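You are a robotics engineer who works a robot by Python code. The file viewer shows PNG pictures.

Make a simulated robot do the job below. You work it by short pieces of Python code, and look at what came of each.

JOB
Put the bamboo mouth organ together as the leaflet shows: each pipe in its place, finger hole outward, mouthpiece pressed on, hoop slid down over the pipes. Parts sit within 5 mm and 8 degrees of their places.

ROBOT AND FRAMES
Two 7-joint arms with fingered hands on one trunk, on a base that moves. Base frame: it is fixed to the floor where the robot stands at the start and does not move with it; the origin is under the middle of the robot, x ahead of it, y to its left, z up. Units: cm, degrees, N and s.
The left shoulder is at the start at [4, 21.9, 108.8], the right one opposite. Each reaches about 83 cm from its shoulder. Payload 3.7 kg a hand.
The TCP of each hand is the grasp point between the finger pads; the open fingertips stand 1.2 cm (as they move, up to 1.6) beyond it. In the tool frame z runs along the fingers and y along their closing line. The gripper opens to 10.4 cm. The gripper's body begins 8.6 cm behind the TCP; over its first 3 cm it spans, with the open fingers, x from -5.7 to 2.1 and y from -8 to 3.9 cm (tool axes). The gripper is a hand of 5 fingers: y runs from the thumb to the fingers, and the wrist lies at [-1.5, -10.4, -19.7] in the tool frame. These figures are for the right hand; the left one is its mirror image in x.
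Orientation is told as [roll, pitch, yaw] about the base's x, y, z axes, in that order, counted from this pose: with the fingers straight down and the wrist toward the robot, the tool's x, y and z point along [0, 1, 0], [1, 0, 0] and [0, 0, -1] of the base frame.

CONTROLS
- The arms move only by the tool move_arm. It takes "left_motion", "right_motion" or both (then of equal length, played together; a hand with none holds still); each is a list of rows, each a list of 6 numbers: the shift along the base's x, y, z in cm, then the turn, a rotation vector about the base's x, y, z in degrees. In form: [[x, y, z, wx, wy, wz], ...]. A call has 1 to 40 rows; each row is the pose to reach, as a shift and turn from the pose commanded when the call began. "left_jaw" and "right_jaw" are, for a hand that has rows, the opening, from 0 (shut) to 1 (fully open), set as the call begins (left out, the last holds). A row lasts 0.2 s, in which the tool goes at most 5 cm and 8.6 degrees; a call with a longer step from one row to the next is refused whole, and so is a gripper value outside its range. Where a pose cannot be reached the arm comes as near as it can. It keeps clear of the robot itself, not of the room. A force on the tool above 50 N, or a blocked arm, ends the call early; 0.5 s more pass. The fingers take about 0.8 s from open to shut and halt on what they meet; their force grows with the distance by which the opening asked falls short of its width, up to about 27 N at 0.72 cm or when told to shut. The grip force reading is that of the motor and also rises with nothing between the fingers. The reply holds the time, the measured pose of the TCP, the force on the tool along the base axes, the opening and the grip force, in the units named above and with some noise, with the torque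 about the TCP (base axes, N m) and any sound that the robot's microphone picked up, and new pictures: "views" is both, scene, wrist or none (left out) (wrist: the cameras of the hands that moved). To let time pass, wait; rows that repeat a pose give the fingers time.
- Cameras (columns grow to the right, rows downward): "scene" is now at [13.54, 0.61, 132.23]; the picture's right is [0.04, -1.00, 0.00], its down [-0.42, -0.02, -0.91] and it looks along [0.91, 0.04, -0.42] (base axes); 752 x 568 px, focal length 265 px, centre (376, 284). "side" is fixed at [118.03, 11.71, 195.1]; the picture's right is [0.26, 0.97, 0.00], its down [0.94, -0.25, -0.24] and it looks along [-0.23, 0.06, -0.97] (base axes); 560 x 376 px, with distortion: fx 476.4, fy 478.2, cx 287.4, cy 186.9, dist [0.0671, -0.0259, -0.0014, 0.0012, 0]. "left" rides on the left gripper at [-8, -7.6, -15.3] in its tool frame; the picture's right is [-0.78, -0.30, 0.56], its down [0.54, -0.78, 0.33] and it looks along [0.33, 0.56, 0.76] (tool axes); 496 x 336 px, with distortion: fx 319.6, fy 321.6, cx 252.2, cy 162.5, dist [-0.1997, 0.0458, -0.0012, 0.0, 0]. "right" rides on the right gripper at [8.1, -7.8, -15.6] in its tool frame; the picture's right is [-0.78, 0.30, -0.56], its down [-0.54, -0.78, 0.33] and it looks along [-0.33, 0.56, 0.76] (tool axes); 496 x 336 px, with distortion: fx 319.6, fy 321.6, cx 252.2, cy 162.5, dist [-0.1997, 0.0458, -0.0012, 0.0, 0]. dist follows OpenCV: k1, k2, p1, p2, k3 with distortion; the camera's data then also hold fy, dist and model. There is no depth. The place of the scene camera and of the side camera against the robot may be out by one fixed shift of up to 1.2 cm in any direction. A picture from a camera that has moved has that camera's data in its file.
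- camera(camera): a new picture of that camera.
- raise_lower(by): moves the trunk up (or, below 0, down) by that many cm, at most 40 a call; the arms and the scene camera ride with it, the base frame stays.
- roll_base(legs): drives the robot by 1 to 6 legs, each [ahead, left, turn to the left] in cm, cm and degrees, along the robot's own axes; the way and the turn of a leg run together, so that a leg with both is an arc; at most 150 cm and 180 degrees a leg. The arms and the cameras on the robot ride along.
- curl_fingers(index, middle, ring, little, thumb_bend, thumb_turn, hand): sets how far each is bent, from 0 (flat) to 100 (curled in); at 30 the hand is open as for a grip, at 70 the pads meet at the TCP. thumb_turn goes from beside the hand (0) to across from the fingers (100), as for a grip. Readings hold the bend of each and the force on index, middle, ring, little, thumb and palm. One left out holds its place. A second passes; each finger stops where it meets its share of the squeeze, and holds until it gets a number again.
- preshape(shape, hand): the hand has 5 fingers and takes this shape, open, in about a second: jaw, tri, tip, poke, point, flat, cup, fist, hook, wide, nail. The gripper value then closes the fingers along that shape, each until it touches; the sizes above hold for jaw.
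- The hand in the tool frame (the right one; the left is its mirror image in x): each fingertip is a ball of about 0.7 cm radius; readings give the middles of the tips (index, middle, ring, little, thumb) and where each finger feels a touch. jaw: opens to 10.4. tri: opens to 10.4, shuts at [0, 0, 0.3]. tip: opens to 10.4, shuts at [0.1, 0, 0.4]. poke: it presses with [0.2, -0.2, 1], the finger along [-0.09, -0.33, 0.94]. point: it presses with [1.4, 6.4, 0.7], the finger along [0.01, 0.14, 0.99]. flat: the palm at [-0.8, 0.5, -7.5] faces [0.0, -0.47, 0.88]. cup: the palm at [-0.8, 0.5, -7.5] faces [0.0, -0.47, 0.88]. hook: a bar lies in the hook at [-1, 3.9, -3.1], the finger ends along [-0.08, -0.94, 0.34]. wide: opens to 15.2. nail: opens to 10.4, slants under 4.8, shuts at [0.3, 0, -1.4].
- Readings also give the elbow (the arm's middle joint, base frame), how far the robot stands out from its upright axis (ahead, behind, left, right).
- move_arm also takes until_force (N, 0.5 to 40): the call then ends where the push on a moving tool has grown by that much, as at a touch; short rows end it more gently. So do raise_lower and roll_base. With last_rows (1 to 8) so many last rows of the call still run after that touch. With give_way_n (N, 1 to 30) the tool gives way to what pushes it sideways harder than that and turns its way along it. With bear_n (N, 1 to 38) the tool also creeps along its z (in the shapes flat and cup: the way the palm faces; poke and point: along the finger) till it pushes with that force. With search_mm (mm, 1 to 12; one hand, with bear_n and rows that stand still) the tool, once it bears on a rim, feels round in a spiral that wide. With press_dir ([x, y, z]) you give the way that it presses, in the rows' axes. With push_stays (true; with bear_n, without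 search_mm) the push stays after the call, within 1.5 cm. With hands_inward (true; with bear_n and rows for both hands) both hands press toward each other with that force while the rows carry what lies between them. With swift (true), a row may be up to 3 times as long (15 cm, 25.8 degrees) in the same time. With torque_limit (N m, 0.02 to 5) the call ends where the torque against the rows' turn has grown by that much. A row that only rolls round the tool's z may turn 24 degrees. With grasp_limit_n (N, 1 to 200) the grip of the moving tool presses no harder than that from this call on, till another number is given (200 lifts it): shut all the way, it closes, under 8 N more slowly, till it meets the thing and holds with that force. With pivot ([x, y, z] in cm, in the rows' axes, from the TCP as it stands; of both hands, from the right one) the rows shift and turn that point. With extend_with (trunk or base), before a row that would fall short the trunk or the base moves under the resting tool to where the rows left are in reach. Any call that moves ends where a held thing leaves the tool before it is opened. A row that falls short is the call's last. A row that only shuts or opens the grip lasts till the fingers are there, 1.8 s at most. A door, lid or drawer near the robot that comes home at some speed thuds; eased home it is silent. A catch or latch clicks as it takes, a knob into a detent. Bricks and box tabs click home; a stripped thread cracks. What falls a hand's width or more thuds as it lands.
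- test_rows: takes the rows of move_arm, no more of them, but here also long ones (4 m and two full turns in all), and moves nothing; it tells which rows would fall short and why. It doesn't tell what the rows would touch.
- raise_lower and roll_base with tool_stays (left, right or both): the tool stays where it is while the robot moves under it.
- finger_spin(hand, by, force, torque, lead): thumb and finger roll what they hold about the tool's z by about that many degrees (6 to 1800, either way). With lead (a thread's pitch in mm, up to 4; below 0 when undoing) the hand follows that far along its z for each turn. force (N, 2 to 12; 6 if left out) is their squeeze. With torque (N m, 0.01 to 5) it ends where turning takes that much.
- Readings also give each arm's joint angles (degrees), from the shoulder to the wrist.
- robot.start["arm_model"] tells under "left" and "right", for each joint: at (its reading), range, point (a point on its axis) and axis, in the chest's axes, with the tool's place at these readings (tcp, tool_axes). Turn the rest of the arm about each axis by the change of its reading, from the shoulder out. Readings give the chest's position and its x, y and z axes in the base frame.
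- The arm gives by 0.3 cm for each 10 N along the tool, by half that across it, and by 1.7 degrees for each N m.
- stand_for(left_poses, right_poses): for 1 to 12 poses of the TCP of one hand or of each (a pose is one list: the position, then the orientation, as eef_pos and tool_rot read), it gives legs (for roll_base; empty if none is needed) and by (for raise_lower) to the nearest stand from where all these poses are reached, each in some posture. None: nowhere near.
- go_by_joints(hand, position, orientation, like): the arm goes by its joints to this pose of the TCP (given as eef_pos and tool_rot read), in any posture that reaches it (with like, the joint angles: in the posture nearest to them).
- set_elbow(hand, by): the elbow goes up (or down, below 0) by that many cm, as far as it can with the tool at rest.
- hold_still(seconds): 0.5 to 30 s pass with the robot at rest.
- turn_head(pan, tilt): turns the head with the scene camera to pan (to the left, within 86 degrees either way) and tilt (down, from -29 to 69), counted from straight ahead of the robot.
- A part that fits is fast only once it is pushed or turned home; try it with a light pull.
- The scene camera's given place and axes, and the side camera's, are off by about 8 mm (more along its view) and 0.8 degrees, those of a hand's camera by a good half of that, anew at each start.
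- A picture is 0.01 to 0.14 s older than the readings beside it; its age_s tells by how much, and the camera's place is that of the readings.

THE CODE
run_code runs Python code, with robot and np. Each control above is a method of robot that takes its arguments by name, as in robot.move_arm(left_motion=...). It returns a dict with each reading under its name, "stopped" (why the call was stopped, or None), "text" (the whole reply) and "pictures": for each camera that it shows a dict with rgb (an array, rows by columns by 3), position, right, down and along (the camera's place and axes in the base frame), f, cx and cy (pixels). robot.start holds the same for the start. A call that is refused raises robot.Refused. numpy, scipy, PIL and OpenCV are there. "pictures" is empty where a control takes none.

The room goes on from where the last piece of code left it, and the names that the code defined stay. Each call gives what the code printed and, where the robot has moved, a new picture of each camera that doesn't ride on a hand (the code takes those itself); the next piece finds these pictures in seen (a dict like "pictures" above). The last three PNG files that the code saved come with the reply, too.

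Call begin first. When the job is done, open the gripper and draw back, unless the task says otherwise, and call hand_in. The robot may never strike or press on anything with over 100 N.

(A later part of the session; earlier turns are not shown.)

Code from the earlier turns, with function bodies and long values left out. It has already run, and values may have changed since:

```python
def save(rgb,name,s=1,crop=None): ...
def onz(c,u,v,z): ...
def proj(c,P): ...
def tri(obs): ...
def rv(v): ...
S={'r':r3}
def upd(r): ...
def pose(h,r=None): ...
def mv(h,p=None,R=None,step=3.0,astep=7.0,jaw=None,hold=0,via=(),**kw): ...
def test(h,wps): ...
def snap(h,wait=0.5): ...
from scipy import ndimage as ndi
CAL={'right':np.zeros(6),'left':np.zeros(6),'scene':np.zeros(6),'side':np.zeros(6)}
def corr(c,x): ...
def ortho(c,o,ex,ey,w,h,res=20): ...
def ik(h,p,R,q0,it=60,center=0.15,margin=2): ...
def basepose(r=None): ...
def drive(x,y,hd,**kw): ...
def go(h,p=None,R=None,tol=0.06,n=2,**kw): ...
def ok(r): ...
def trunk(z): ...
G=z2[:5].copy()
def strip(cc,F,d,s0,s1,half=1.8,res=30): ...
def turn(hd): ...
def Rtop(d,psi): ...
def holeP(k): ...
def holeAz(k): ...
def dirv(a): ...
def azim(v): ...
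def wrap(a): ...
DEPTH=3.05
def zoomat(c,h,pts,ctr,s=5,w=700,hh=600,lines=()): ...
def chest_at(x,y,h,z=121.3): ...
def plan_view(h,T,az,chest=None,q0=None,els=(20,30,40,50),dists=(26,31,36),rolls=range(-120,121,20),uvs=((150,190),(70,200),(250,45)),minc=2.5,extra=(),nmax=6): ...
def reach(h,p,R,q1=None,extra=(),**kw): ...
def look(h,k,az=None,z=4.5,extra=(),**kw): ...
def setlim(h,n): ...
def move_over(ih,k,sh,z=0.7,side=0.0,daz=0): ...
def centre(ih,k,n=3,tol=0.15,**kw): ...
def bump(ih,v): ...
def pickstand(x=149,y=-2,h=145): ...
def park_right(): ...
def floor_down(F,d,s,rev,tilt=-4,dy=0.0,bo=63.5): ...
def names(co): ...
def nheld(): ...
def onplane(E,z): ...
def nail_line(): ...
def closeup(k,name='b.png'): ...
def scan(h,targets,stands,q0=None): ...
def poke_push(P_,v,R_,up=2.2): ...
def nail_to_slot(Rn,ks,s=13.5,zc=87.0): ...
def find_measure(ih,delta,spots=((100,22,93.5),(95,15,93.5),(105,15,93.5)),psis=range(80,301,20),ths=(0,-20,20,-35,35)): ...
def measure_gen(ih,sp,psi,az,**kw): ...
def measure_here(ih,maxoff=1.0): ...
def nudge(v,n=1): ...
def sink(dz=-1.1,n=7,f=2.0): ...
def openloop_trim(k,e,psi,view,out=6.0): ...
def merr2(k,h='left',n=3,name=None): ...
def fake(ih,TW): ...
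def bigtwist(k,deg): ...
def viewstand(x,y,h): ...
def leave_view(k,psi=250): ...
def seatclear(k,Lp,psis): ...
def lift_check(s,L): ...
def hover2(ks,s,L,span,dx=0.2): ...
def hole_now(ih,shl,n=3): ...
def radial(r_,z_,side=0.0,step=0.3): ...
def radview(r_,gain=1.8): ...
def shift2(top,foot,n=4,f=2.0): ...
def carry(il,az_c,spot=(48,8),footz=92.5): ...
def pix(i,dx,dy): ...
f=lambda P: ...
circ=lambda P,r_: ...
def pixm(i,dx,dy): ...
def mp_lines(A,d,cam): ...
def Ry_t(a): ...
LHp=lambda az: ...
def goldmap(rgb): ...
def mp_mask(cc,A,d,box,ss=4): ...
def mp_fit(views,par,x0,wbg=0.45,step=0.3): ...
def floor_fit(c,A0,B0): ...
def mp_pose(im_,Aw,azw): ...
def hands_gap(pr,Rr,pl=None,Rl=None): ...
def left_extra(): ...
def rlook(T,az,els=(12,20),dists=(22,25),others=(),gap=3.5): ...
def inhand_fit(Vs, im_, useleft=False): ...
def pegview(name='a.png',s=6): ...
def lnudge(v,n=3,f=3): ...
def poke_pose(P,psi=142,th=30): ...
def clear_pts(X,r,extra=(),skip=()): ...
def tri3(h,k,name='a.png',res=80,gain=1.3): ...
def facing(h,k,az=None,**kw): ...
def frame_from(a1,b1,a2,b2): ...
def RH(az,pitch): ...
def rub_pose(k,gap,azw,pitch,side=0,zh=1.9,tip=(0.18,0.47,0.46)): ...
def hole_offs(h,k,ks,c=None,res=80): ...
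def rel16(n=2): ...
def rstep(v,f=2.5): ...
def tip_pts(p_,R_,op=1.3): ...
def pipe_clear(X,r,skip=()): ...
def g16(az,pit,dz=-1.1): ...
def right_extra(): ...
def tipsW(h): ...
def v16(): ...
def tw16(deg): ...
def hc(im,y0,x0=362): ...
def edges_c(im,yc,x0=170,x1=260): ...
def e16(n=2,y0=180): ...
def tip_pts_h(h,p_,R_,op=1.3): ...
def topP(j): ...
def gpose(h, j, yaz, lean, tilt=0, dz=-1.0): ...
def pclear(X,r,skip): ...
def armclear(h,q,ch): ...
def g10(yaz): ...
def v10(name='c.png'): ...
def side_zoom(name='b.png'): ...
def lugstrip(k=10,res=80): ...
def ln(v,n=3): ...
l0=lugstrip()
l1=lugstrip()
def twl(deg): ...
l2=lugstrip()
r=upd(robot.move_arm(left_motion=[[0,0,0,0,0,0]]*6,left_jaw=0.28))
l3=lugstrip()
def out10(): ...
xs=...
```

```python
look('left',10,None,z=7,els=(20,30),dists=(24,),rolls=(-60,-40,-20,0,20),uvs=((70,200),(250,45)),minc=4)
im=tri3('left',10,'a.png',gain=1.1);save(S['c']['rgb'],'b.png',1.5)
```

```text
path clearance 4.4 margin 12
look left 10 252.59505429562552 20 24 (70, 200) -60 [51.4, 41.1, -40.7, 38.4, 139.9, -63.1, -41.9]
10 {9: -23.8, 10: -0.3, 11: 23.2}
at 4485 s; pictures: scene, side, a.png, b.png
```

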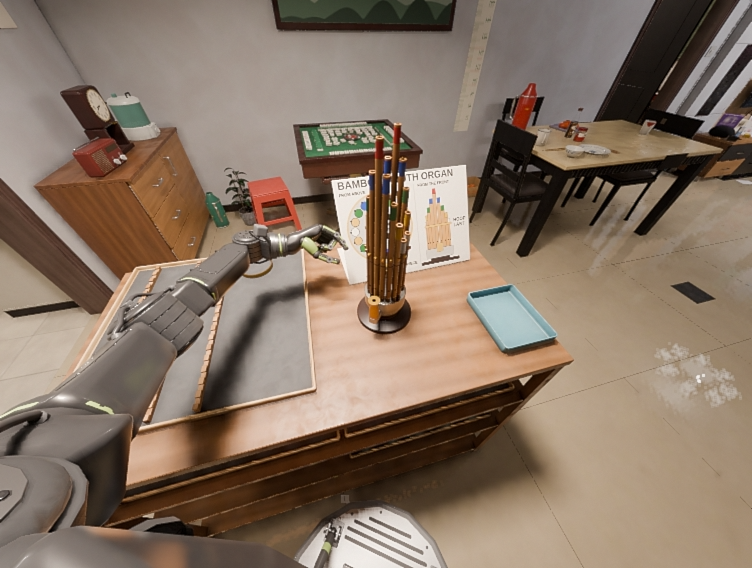

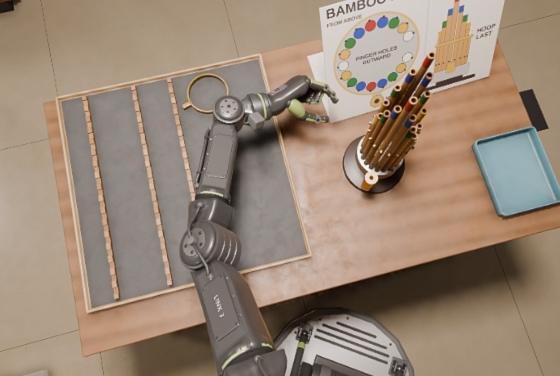

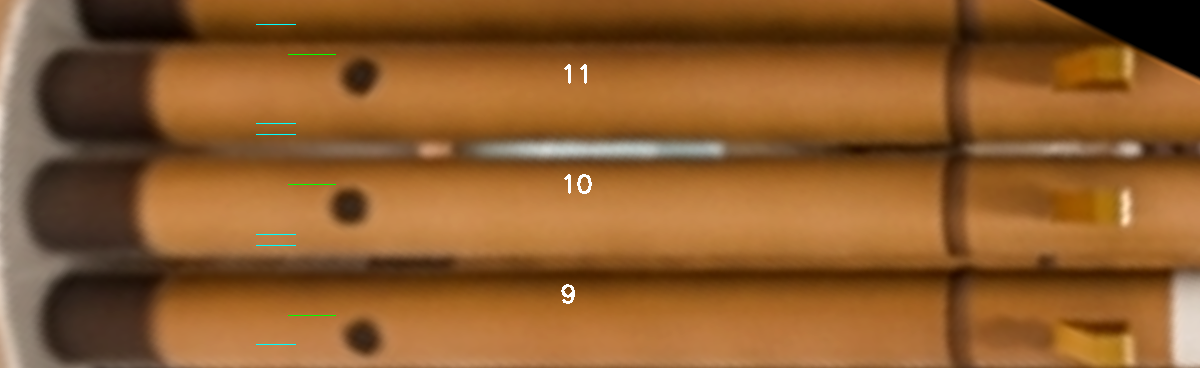

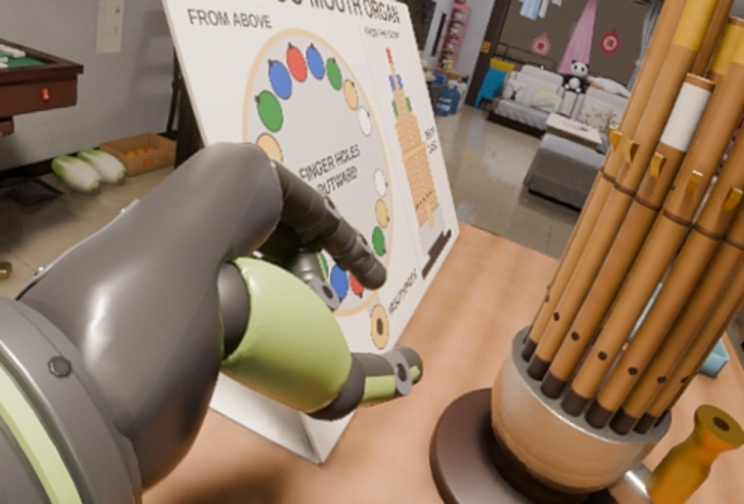

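```python
for az in (235,228,220,212):
    xs=plan_view('left',holeP(8)+[0,0,7],az,els=(20,30,40),dists=(22,25),rolls=range(-120,1,20),uvs=((70,200),(60,120),(150,190)),nmax=3,minc=3.5)
    print(az,[(x['el'],x['dist'],x['roll'],x['uv'],round(x['mg']),round(x['c'],1)) for x in xs])
```

```text
235 [(30, 22, -120, (60, 120), 28, np.float64(4.5)), (40, 22, -120, (60, 120), 32, np.float64(5.5)), (40, 22, -120, (70, 200), 45, np.float64(4.4))]
228 [(40, 22, -120, (70, 200), 28, np.float64(4.5)), (40, 22, -120, (60, 120), 14, np.float64(5.7)), (40, 25, -120, (70, 200), 16, np.float64(5.1))]
220 []
212 []
at 4485 s; pictures: none, as the robot has not moved
```

```python
tg=np.array([90,10,108.]);assert reach('left',tg,Rtop([0,0,1],160),tol=1.5)
print(S['r']['left_joint angles'],S['r']['left_elbow'])
```

```text
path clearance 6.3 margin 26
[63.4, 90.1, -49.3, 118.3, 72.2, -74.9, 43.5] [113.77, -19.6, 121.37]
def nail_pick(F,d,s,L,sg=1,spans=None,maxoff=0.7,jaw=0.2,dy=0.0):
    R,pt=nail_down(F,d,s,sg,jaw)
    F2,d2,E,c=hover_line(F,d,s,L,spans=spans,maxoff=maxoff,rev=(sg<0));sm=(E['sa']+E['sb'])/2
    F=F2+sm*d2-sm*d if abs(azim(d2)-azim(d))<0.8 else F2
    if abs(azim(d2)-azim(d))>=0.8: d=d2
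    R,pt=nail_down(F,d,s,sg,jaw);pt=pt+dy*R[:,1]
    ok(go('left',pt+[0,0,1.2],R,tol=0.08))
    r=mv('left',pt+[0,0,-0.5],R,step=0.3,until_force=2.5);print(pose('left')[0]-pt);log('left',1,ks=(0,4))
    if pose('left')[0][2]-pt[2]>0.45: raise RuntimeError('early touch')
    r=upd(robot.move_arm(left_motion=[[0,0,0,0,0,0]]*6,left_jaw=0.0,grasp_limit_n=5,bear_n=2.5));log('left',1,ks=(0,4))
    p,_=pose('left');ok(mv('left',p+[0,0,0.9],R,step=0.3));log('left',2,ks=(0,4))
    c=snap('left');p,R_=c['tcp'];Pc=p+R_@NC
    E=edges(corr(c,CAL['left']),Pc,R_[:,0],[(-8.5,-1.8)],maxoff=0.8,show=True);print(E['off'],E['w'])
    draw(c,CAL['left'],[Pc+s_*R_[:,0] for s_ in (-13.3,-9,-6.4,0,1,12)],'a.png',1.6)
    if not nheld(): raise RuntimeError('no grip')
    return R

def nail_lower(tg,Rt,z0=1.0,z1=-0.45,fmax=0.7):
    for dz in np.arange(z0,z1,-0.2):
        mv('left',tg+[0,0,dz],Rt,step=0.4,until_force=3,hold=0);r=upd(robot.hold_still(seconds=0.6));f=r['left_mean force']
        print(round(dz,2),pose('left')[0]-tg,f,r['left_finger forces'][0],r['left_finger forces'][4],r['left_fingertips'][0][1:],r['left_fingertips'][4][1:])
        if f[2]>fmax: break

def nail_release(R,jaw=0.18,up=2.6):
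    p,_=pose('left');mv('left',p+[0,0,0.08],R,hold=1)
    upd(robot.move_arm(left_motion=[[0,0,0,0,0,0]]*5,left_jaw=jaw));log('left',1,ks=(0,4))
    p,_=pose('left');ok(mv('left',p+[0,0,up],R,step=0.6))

at 4490 s; pictures: scene, side
```

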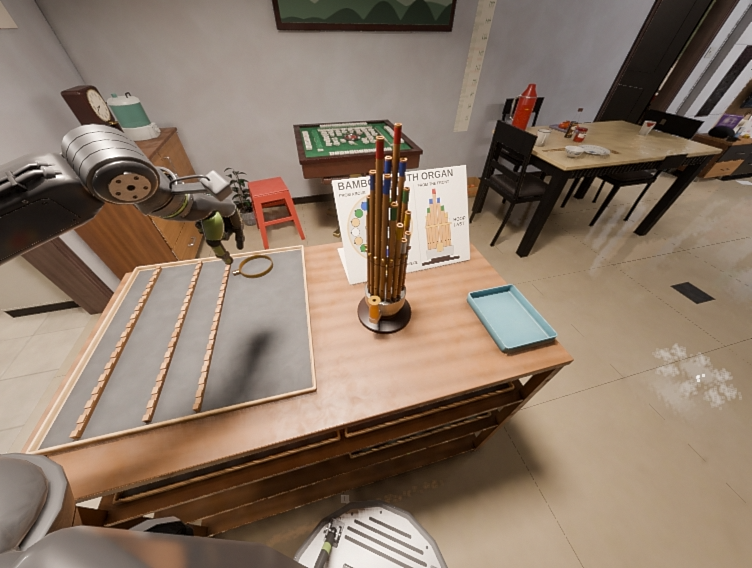

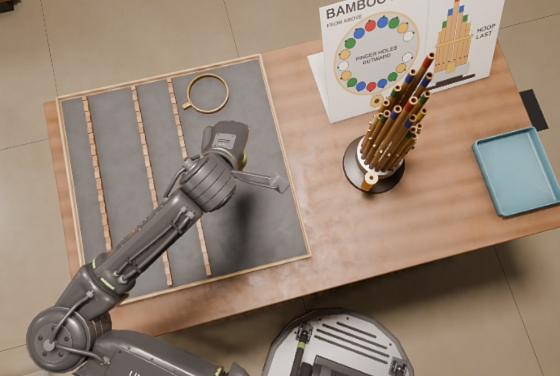

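```python
drive(149.5,4,146);turn(128);print(basepose(),pose('left')[0])
trunk(114)
HC=np.array([65,6,83.3])
R0=Rtop([0,0,1],185)@Ry_t(0)
for lean in (-25,25): print(lean,np.round(Rtop([0,0,1],185)@Ry_t(lean),2))
print(test('left',[(np.array([68,0,95.]),R0)])['text'])
```

```text
[149.53   4.09 127.6 ] [ 89.78  11.29 107.92]
-25 [[ 0.08 -1.   -0.04]
 [-0.9  -0.09  0.42]
 [-0.42  0.   -0.91]]
25 [[ 0.08 -1.    0.04]
 [-0.9  -0.09 -0.42]
 [ 0.42  0.   -0.91]]
every row is in reach
left fingertips at the last pose, as now bent (base frame): [[65.9, -0.2, 94.3], [68.6, -0.8, 99.5], [69.0, -2.4, 100.3], [69.2, -3.6, 100.9], [70.4, 0.2, 94.4]]
at 4495 s; pictures: scene, side
```

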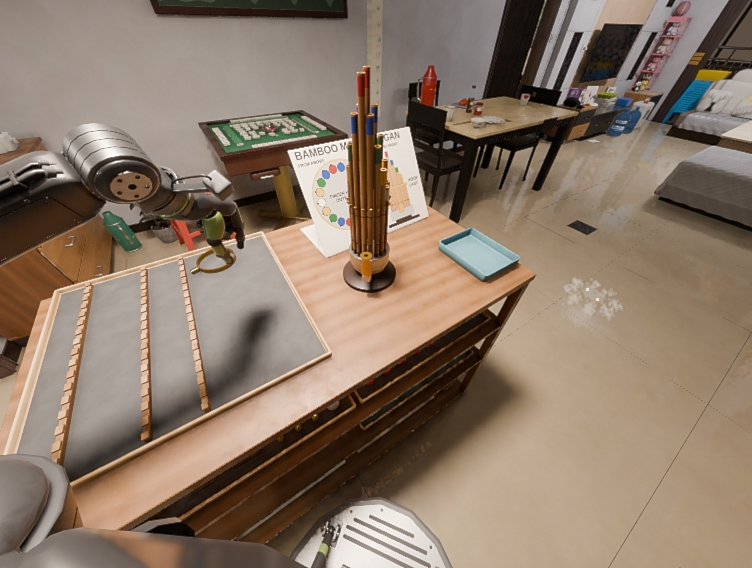

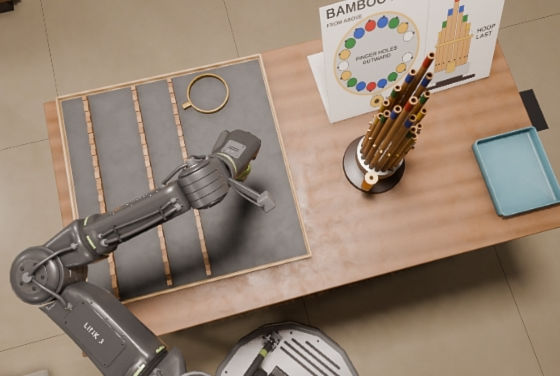

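```python
Ra=Rtop([0,0,1],180)@Ry_t(-25)
def sgo(p,R,**kw):
    t=test('left',[(np.array(p,float),R)])['text'];assert t.startswith('every'),t
    return ok(go('left',np.array(p,float),R,**kw))
sgo([76,0,97],Ra,tol=1);sgo([67,-2,91],Ra,tol=0.3)
cA=snap('left');save(cA['rgb'],'a.png',2);print(S['r']['left_elbow'],S['r']['left_joint angles'])
sgo([71,1,88.5],Rtop([0,0,1],180)@Ry_t(0),tol=0.3)
cB=snap('left');save(cB['rgb'],'b.png',2);print(S['r']['left_elbow'])
```

```text
[103.02, -24.76, 113.77] [54.9, 90.3, -66.5, 68.9, 92.8, -35.5, 39.9]
[101.79, -21.66, 111.91]
at 4503 s; pictures: scene, side, a.png, b.png
```

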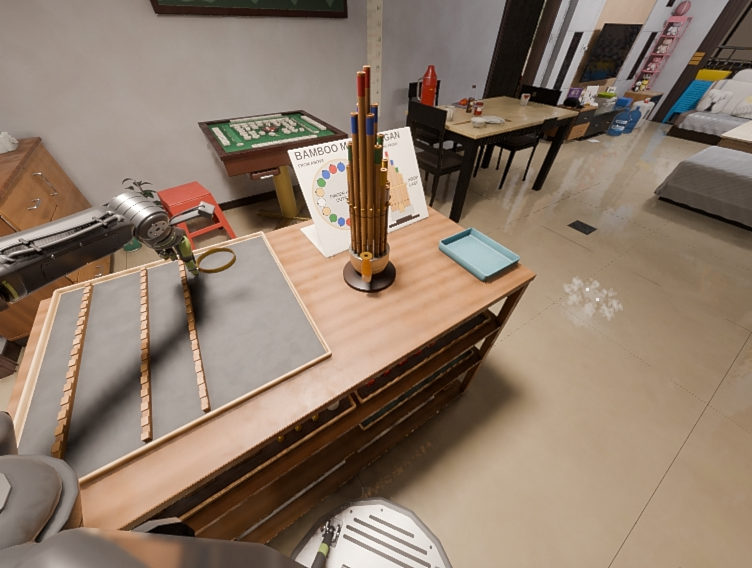

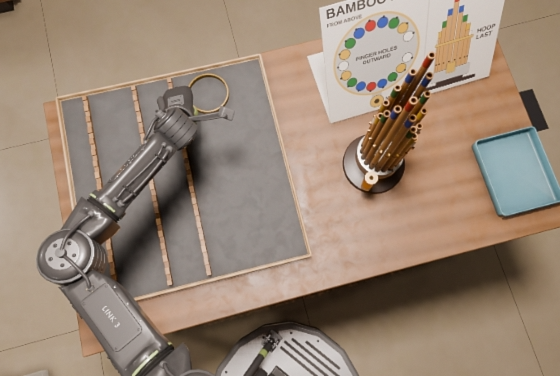

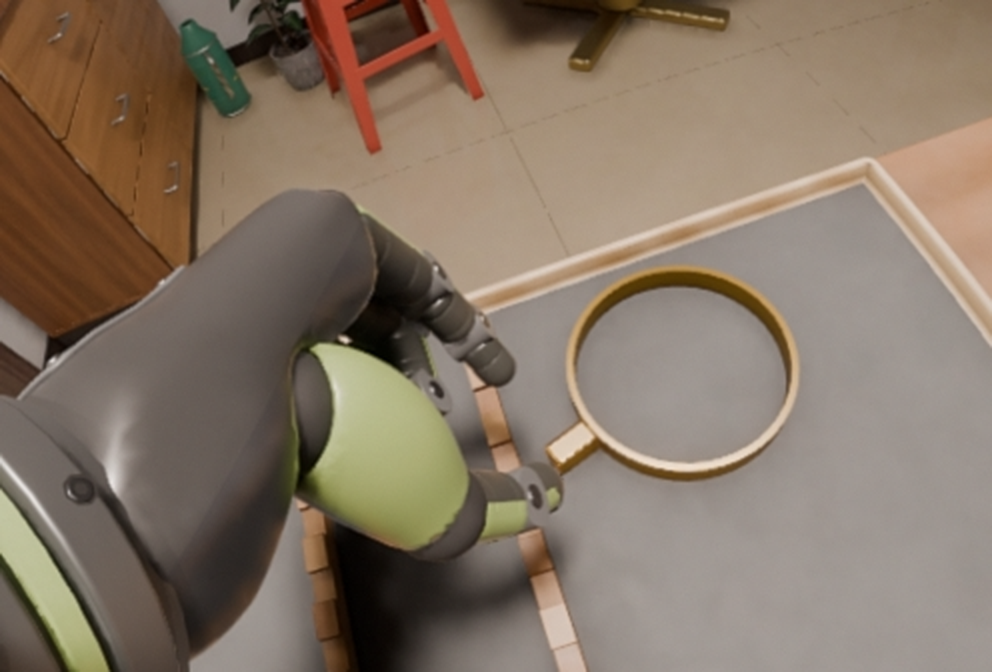

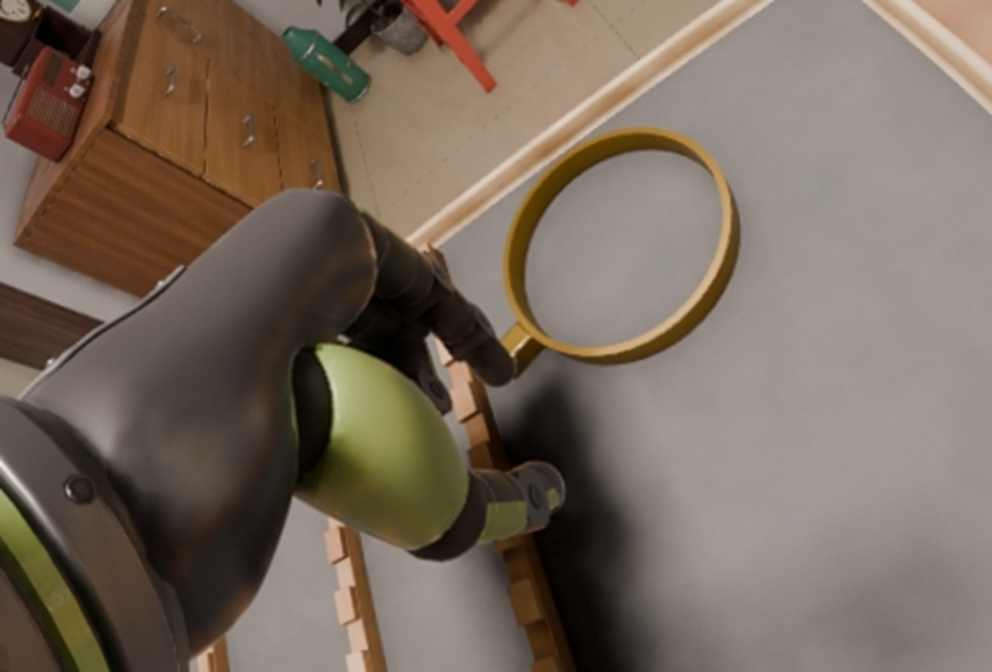

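```python
from scipy.optimize import least_squares
def satmap(c):
    f=c['rgb'].astype(float);return ndi.gaussian_filter((f[...,0]-f[...,2]),0.6)
def ring_frame(x):
    Rr=rv([x[3],x[4],0]);return np.array(x[:3]),Rr
def ring_pts(x,r,z,th):
    C,Rr=ring_frame(x);return C+np.stack([r*np.cos(th),r*np.sin(th),np.full_like(th,z)],1)@Rr.T
def ring_sil(cc,x,dm,th):
    Ro,Ri,H=dm;C,Rr=ring_frame(x);rad=np.stack([np.cos(th),np.sin(th),0*th],1)@Rr.T;v=cc['position']-C;up=np.sign(v@Rr[:,2])
    out=[]
    for r,sg in ((Ro,1),(Ri,-1)):
        near=(rad@v-r)>0
        z=np.where(near,-H/2,H/2)*sg*up
        P=C+rad*r+z[:,None]*Rr[:,2];uv=proj(cc,P);t=proj(cc,P+0.05*np.cross(Rr[:,2],rad))-uv;t/=np.linalg.norm(t,axis=1)[:,None];n=np.stack([t[:,1],-t[:,0]],1)
        n*=np.sign(((proj(cc,P+0.05*rad)-uv)*n).sum(1))[:,None]*sg
        out.append((uv,n))
    return np.vstack([o[0] for o in out]),np.vstack([o[1] for o in out])
def ring_obs(c,cc,x,dm,th,W=5,thr=4):
    m=satmap(c);uv,n=ring_sil(cc,x,dm,th);s_=np.arange(-W,W+0.01,0.25);P=uv[:,None]+s_[None,:,None]*n[:,None]
    pr=ndi.map_coordinates(m,[P[...,1],P[...,0]],order=1,mode='nearest');g=-np.gradient(pr,0.25,axis=1)
    i=g[:,2:-2].argmax(1)+2;good=(g[np.arange(len(i)),i]>thr)&(uv[:,0]>3)&(uv[:,0]<492)&(uv[:,1]>3)&(uv[:,1]<332)
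    off=np.array([(np.clip(g[j,max(0,i[j]-5):i[j]+6],0,None)**2*s_[max(0,i[j]-5):i[j]+6]).sum()/((np.clip(g[j,max(0,i[j]-5):i[j]+6],0,None)**2).sum()+1e-9) for j in range(len(i))])
    return uv+off[:,None]*n,good
def ring_fit(cs,x,dm,free,th=np.radians(np.arange(0,360,5.)),Ws=(8,5,3,2),h='left',masks=None):
    z=np.r_[x,dm].astype(float);free=list(free)
    for W in Ws:
        ob=[]
        for c in cs:
            cc=corr(c,CAL[h]);o_,g_=ring_obs(c,cc,z[:5],z[5:],th,W);ob.append((cc,o_,g_))
        def f(v):
            y=z.copy();y[free]=v;o=[]
            for cc,o_,g_ in ob:
                uv,n=ring_sil(cc,y[:5],y[5:],th);o.append(((o_-uv)*n).sum(1)[g_])
            return np.concatenate(o)
        s_=least_squares(f,z[free],loss='cauchy',f_scale=0.2*W);z[free]=s_.x
    e=f(s_.x);print('fit',np.round(z,2),'n',len(e),'inl',(abs(e)<0.6).sum(),'med',round(np.median(abs(e)),2));return z[:5],z[5:]
def ring_lines(x,dm):
    th=np.radians(np.arange(0,361,6.));return [ring_pts(x,r,z,th) for r in dm[:2] for z in (-dm[2]/2,dm[2]/2)]
ccA,ccB=corr(cA,CAL['left']),corr(cB,CAL['left'])
P0,e=tri([(ccA,341,186),(ccB,311,122)]);print(P0,e)
xh,dm=ring_fit([cA],[*onz(ccA,341,186,83.3),0,0],[5.15,4.85,1.0],[0,1,5,6,7])
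xh2,dm2=ring_fit([cB],[*onz(ccB,311,122,83.3),0,0],[5.15,4.85,1.0],[0,1,5,6,7])
xh,dm=ring_fit([cA,cB],xh,dm,[0,1,2,5,6,7])
save(np.hstack([zoomat(c,'left',[],xh[:3],s=4,w=700,hh=600,lines=ring_lines(xh,dm)) for c in (cA,cB)]),'a.png')
ztp=xh[2]+dm[2]/2
save(np.hstack([ortho(cc,[xh[0]-4,xh[1]-9,ztp],[0,1,0],[1,0,0],6,8,100) for cc in (ccA,ccB)]),'b.png')
```

```text
[63.47  5.75 82.55] [np.float64(0.07734666353291512), np.float64(0.07734666353291846)]
fit [63.49  5.58 83.3   0.    0.    5.18  4.78  1.07] n 134 inl 124 med 0.11
fit [63.48  5.63 83.3   0.    0.    5.13  4.81  1.22] n 143 inl 123 med 0.13
fit [63.44  5.61 83.23  0.    0.    5.17  4.81  1.15] n 275 inl 247 med 0.16
at 4503 s; pictures: a.png, b.png
```

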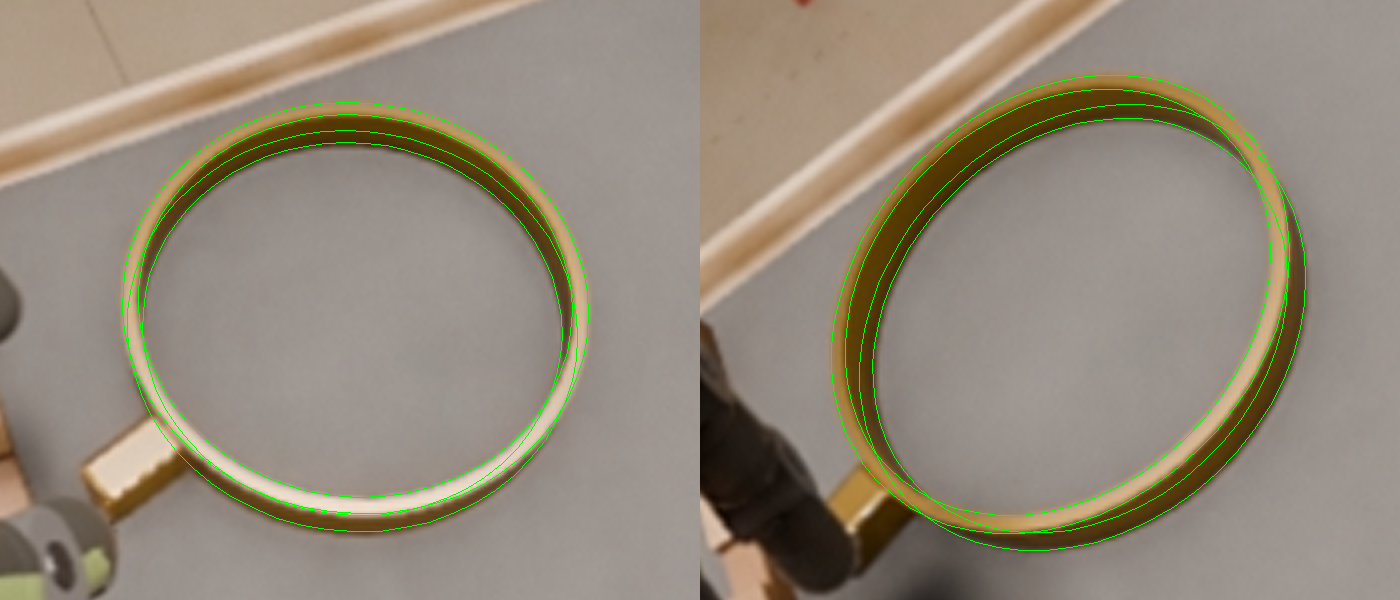

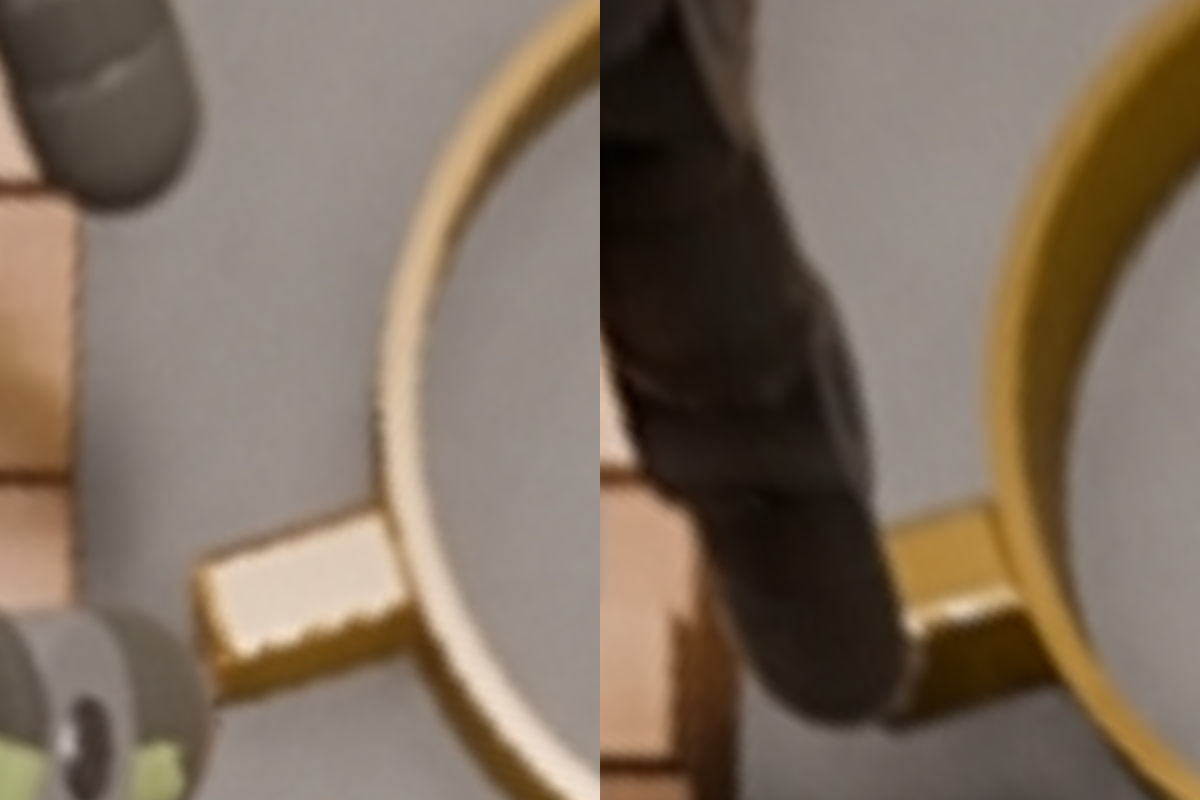

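```python
TABAZ=287.3;RG=6.25;LEAN=-25
def hoop_pose(C,taz,dz=0.2,lean=None):
    R_=Rtop([0,0,1],taz-90)@Ry_t(LEAN if lean is None else lean);return np.array(C,float)+RG*dirv(taz)+[0,0,dz]-R_@[-0.04,-0.1,0.36],R_
for st in ((147,24,180),(147.5,24,162),(149,22,146),(148,35,170)):
  for taz in (232,255,275,295,315):
    o=[]
    for z,cz in ((129.5,123),(105.4,123),(105.4,99)):
        ch_=chest_at(*st,cz);p_,R_=hoop_pose([G[0],G[1],z],taz)
        q,e,mg=ik('left',ch_[1].T@(p_-ch_[0]),ch_[1].T@R_,[87,62,-79,113,58,-85,60],it=60);o.append((round(float(e),1),round(mg),round(float(armclear('left',q,ch_)),1)))
    print(st,taz,o)
upd(robot.move_arm(left_motion=[[0,0,0,0,0,0]]*3,left_jaw=0.22))
pg,Rg=hoop_pose(xh[:3],TABAZ)
print(test('left',[(pg+[0,0,3],Rg),(pg,Rg)])['text'])
sgo(pg+[0,0,2.5],Rg,tol=0.1)
c=snap('left');xh,_=ring_fit([c],xh,dm,[0,1])
def tab_lines(x,taz):
    C,Rr=ring_frame(x);u=Rr@dirv(taz);v=Rr@dirv(taz+90);n=Rr[:,2]
    return [np.array([C+r*u+s*v+z*n for r,s in ((5.15,0.5),(7.2,0.5),(7.2,-0.5),(5.15,-0.5))]) for z in (-0.55,0.55)]
save(zoomat(c,'left',tipsW('left')[[0,4]],xh[:3]+3*dirv(TABAZ),s=5,w=1200,hh=1000,lines=ring_lines(xh,dm)+tab_lines(xh,TABAZ)),'a.png');print(S['r']['left_opening'])
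```

```text
(147, 24, 180) 232 [(0.8, 3, 11.8), (0.0, 25, 2.5), (0.7, 3, 2.7)]
(147, 24, 180) 255 [(0.0, 27, 11.2), (0.0, 35, 2.3), (0.0, 27, 2.3)]
(147, 24, 180) 275 [(0.0, 29, 10.6), (0.0, 34, 2.5), (0.0, 29, 2.5)]
(147, 24, 180) 295 [(0.0, 25, 10.4), (0.0, 27, 2.7), (0.0, 25, 2.7)]
(147, 24, 180) 315 [(0.0, 14, 10.5), (0.0, 15, 3.6), (0.0, 14, 3.6)]
(147.5, 24, 162) 232 [(0.0, 35, 12.3), (0.0, 55, 2.5), (0.0, 35, 2.5)]
(147.5, 24, 162) 255 [(0.0, 36, 11.2), (0.0, 48, 2.3), (0.0, 36, 2.3)]
(147.5, 24, 162) 275 [(0.0, 30, 10.6), (0.0, 37, 2.5), (0.0, 30, 2.5)]
(147.5, 24, 162) 295 [(0.0, 23, 10.4), (0.0, 20, 2.7), (0.0, 23, 2.7)]
(147.5, 24, 162) 315 [(0.0, 16, 10.5), (0.0, 11, 3.6), (0.0, 16, 3.6)]
(149, 22, 146) 232 [(0.0, 34, 12.3), (0.0, 56, 2.5), (0.0, 34, 2.5)]
(149, 22, 146) 255 [(0.0, 32, 11.2), (0.0, 38, 2.3), (0.0, 32, 2.3)]
(149, 22, 146) 275 [(0.0, 24, 10.6), (0.0, 29, 2.5), (0.0, 24, 2.5)]
(149, 22, 146) 295 [(0.0, 16, 10.4), (0.0, 16, 2.7), (0.0, 16, 2.7)]
(149, 22, 146) 315 [(0.0, 11, 10.5), (0.0, 8, 3.6), (0.0, 11, 3.6)]
(148, 35, 170) 232 [(0.0, 31, 12.3), (0.0, 52, 2.5), (0.0, 31, 2.5)]
(148, 35, 170) 255 [(0.0, 36, 11.2), (0.0, 48, 2.3), (0.0, 37, 2.3)]
(148, 35, 170) 275 [(0.0, 33, 10.6), (0.0, 36, 2.5), (0.0, 33, 2.5)]
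(148, 35, 170) 295 [(0.0, 25, 10.4), (0.0, 26, 2.7), (0.0, 25, 2.7)]
(148, 35, 170) 315 [(0.0, 18, 10.5), (0.0, 13, 3.6), (0.0, 18, 3.6)]
every row is in reach
left fingertips at the last pose, as now bent (base frame): [[63.5, -1.1, 83.3], [66.4, -3.2, 87.7], [67.3, -4.9, 87.6], [67.8, -6.1, 87.8], [67.0, 0.0, 83.4]]
fit [63.5   5.66 83.23  0.    0.    5.17  4.81  1.15] n 122 inl 106 med 0.22
2.13
at 4507 s; pictures: scene, side, a.png
```

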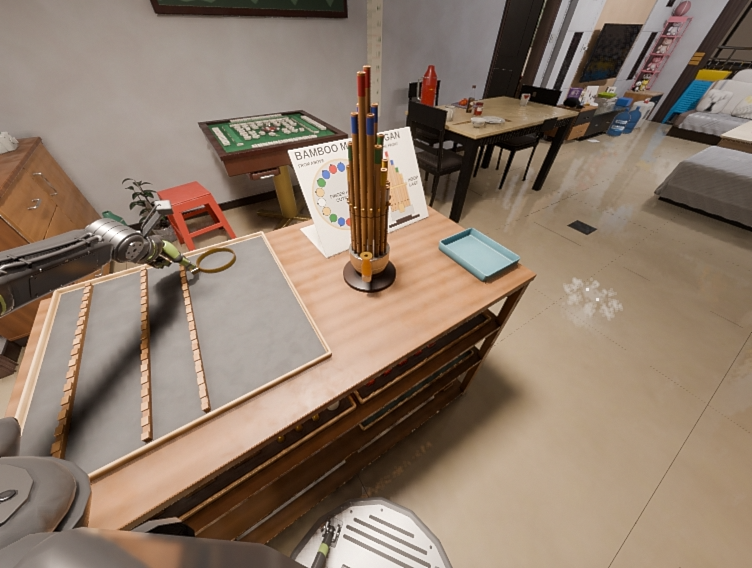

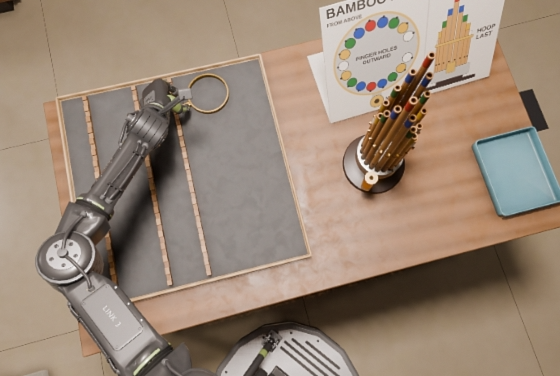

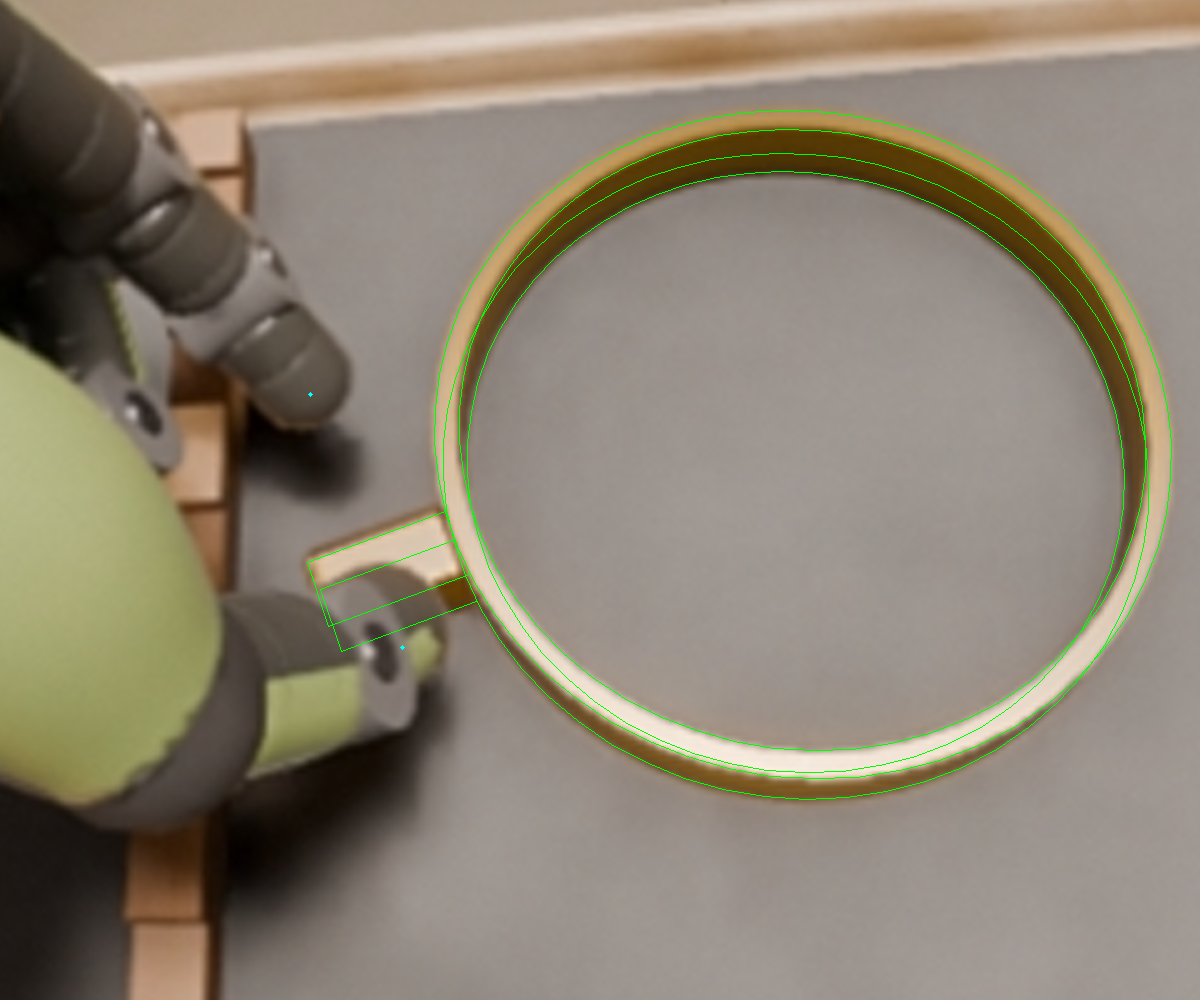

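```python
LEAN=-22
pg,Rg=hoop_pose(xh[:3],TABAZ)
sgo(pg+[0,0,1.4],Rg,tol=0.08)
r=mv('left',pg+[0,0,-0.5],Rg,step=0.15,until_force=1.5)
print(r['stopped'],pose('left')[0]-pg,r['left_finger forces'],r.get('left_touch'),r['left_contact_force'])
def vh(name='a.png',x=None):
    x=xh if x is None else x
    c=snap('left');S['c']=c;save(zoomat(c,'left',tipsW('left')[[0,4]],x[:3]+3*dirv(TABAZ),s=5,w=1200,hh=1000,lines=ring_lines(x,dm)[1:2]+tab_lines(x,TABAZ)[1:]),name);print(tipsW('left')[[0,4]],S['r']['left_finger forces'],S['r']['left_mean force'])
vh()
```

```text
STOPPED stopped in row 12 (left hand): the force on the tool changed by as much as was asked; the commanded pose now lies on the row's line, as far along as the tool got
stopped in row 12 (left hand): the force on the tool changed by as much as was asked; the commanded pose now lies on the row's line, as far along as the tool got [-0.03  0.02  0.11] [0.0, 0.0, 0.0, 0.0, 0.5, 0.1] [None, None, None, None, [0.47, -2.04, 1.17]] [-0.9, 0.2, 0.5]
[[63.53 -0.87 83.58]
 [67.08  0.24 83.59]] [0.0, 0.0, 0.0, 0.0, 1.4, 0.0] [-0.14, -0.15, 0.8]
at 4513 s; pictures: scene, side, a.png
```

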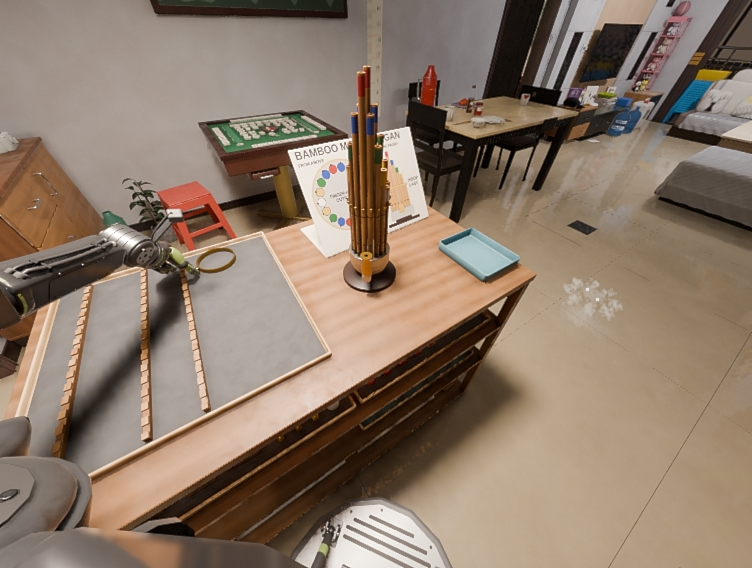

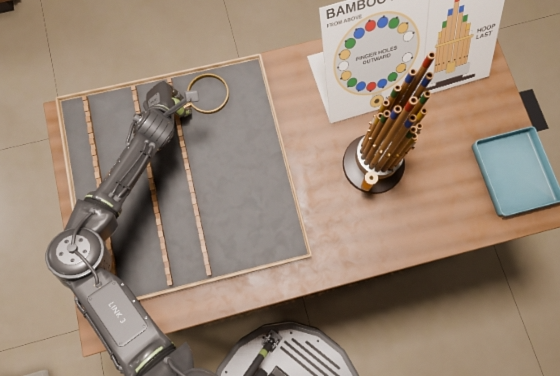

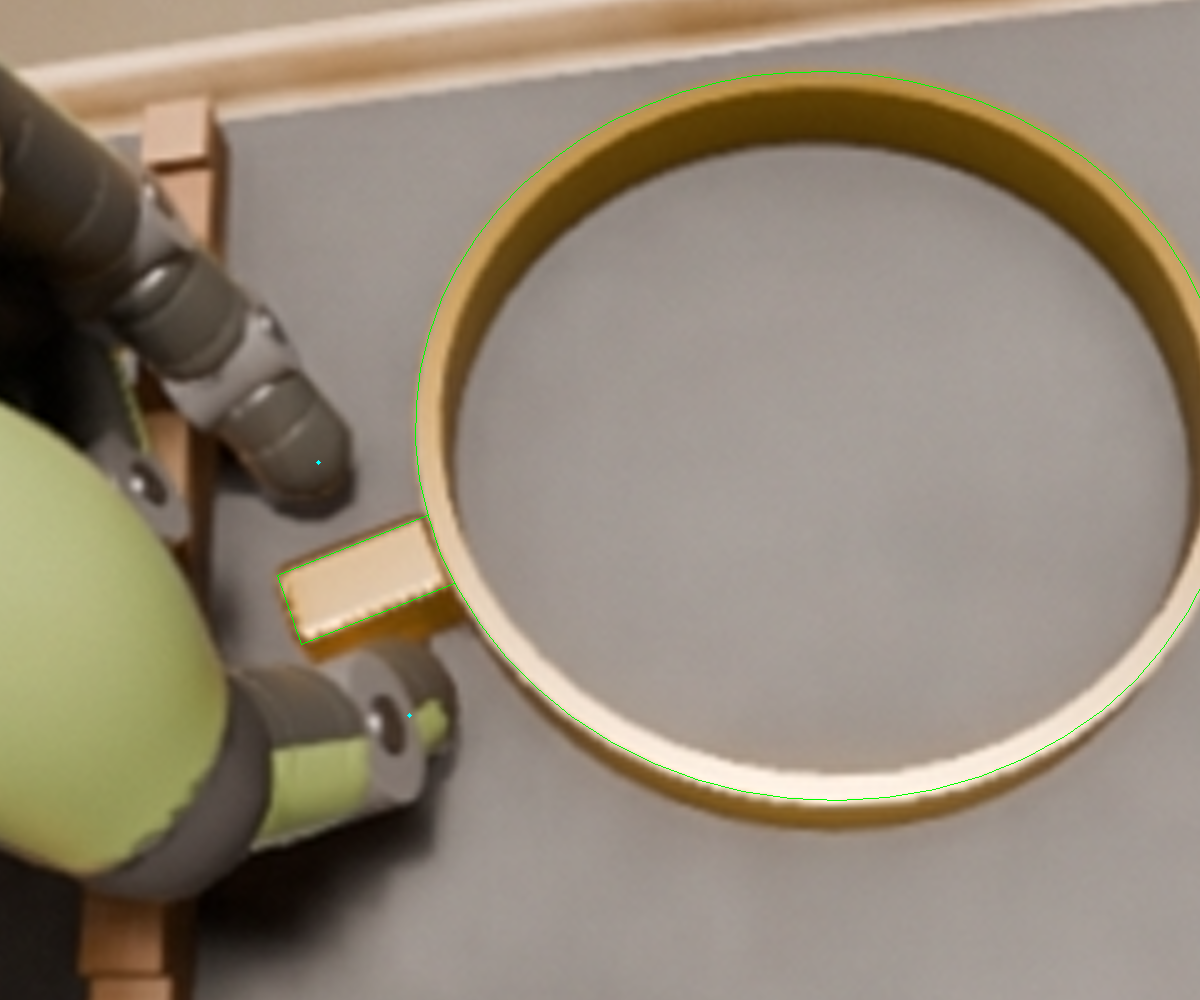

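```python
ln([0,0.05,0.04],2)
r=upd(robot.move_arm(left_motion=[[0,0,0,0,0,0]]*9,left_jaw=0.0,grasp_limit_n=5))
def gs(n=3):
    T=[];F=[];ff=[];Q=[];tp=[]
    for i in range(n):
        r=upd(robot.hold_still(seconds=0.5));tc=r.get('left_touch') or [None]*5
        T.append([tc[j] if tc[j] is not None else [np.nan]*3 for j in (0,4)]);F.append(r['left_mean force']);ff.append(r['left_finger forces']);tp.append(np.array(r['left_fingertips'])[[0,4]])
    print('z',r['left_eef_pos'][2],'touch',np.mean(T,0).round(2).tolist(),'tips',np.mean(tp,0).round(2).tolist(),'F',np.mean(F,0).round(2),'ff',np.mean(ff,0).round(1))
gs();vh()
```

```text
z 83.87 touch [[-0.13, 0.64, 0.39], [0.01, -0.55, 0.29]] tips [[-0.08, 1.03, 0.34], [-0.07, -1.12, 0.34]] F [-0.17 -0.09  0.02] ff [4.1 0.  0.  0.  4.  0. ]
[[64.26 -0.56 83.59]
 [66.31  0.07 83.58]] [4.2, 0.0, 0.0, 0.0, 4.0, 0.1] [-0.18, 0.33, 0.06]
at 4520 s; pictures: scene, side, a.png
```

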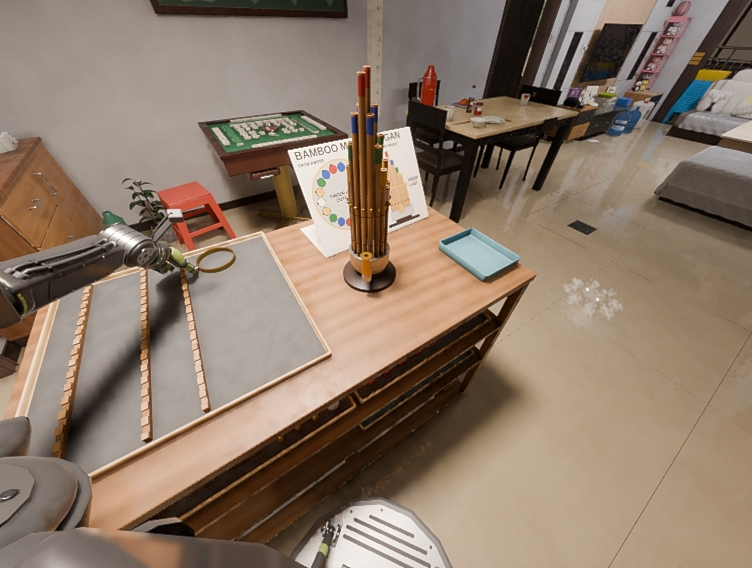

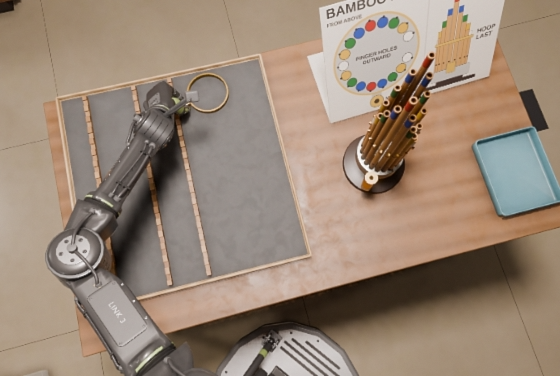

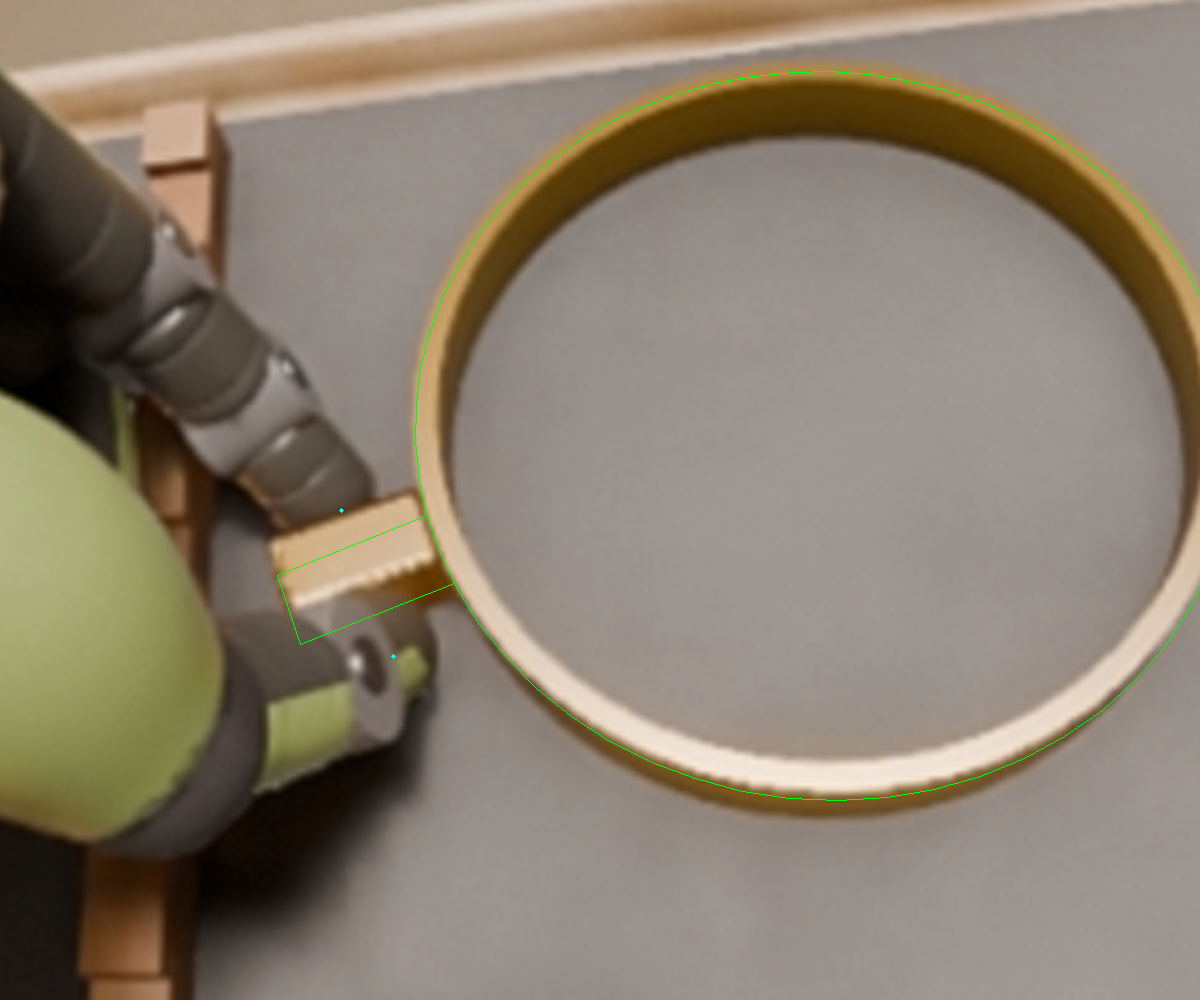

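```python
c=snap('left');x0,_=ring_fit([c],xh,dm,[0,1,2,3,4])
upd(robot.move_arm(left_motion=[[0,0,0,0,0,0]]*5,left_jaw=0.0,grasp_limit_n=11));gs(2)
c=snap('left');x1,_=ring_fit([c],x0,dm,[0,1,2,3,4])
ln([0,0,1.2],6);gs(3)
c=snap('left');x2,_=ring_fit([c],x1+[0,0,0.6,-6,0],dm,[0,1,2,3,4],Ws=(10,8,5,3,2))
save(zoomat(c,'left',tipsW('left')[[0,4]],x2[:3]+1.5*dirv(TABAZ),s=5,w=1200,hh=1000,lines=ring_lines(x2,dm)),'a.png')
```

```text
fit [63.44  5.64 83.36 -0.08 -0.24  5.17  4.81  1.15] n 124 inl 116 med 0.12
z 83.87 touch [[-0.08, 0.61, 0.39], [-0.15, -0.59, 0.34]] tips [[-0.08, 1.03, 0.34], [-0.06, -1.09, 0.27]] F [-0.03  0.03  0.05] ff [10.5  0.   0.   0.  10.6  0. ]
fit [63.58  5.7  83.37 -0.21 -0.34  5.17  4.81  1.15] n 125 inl 117 med 0.14
z 85.14 touch [[-0.12, 0.6, 0.4], [-0.0, -0.59, 0.31]] tips [[-0.08, 1.03, 0.34], [-0.06, -1.09, 0.27]] F [-0.21 -0.05 -0.47] ff [10.3  0.   0.   0.1 10.3  0. ]
fit [63.48  5.47 83.87 -6.22 -2.78  5.17  4.81  1.15] n 144 inl 118 med 0.29
at 4527 s; pictures: scene, side, a.png
```

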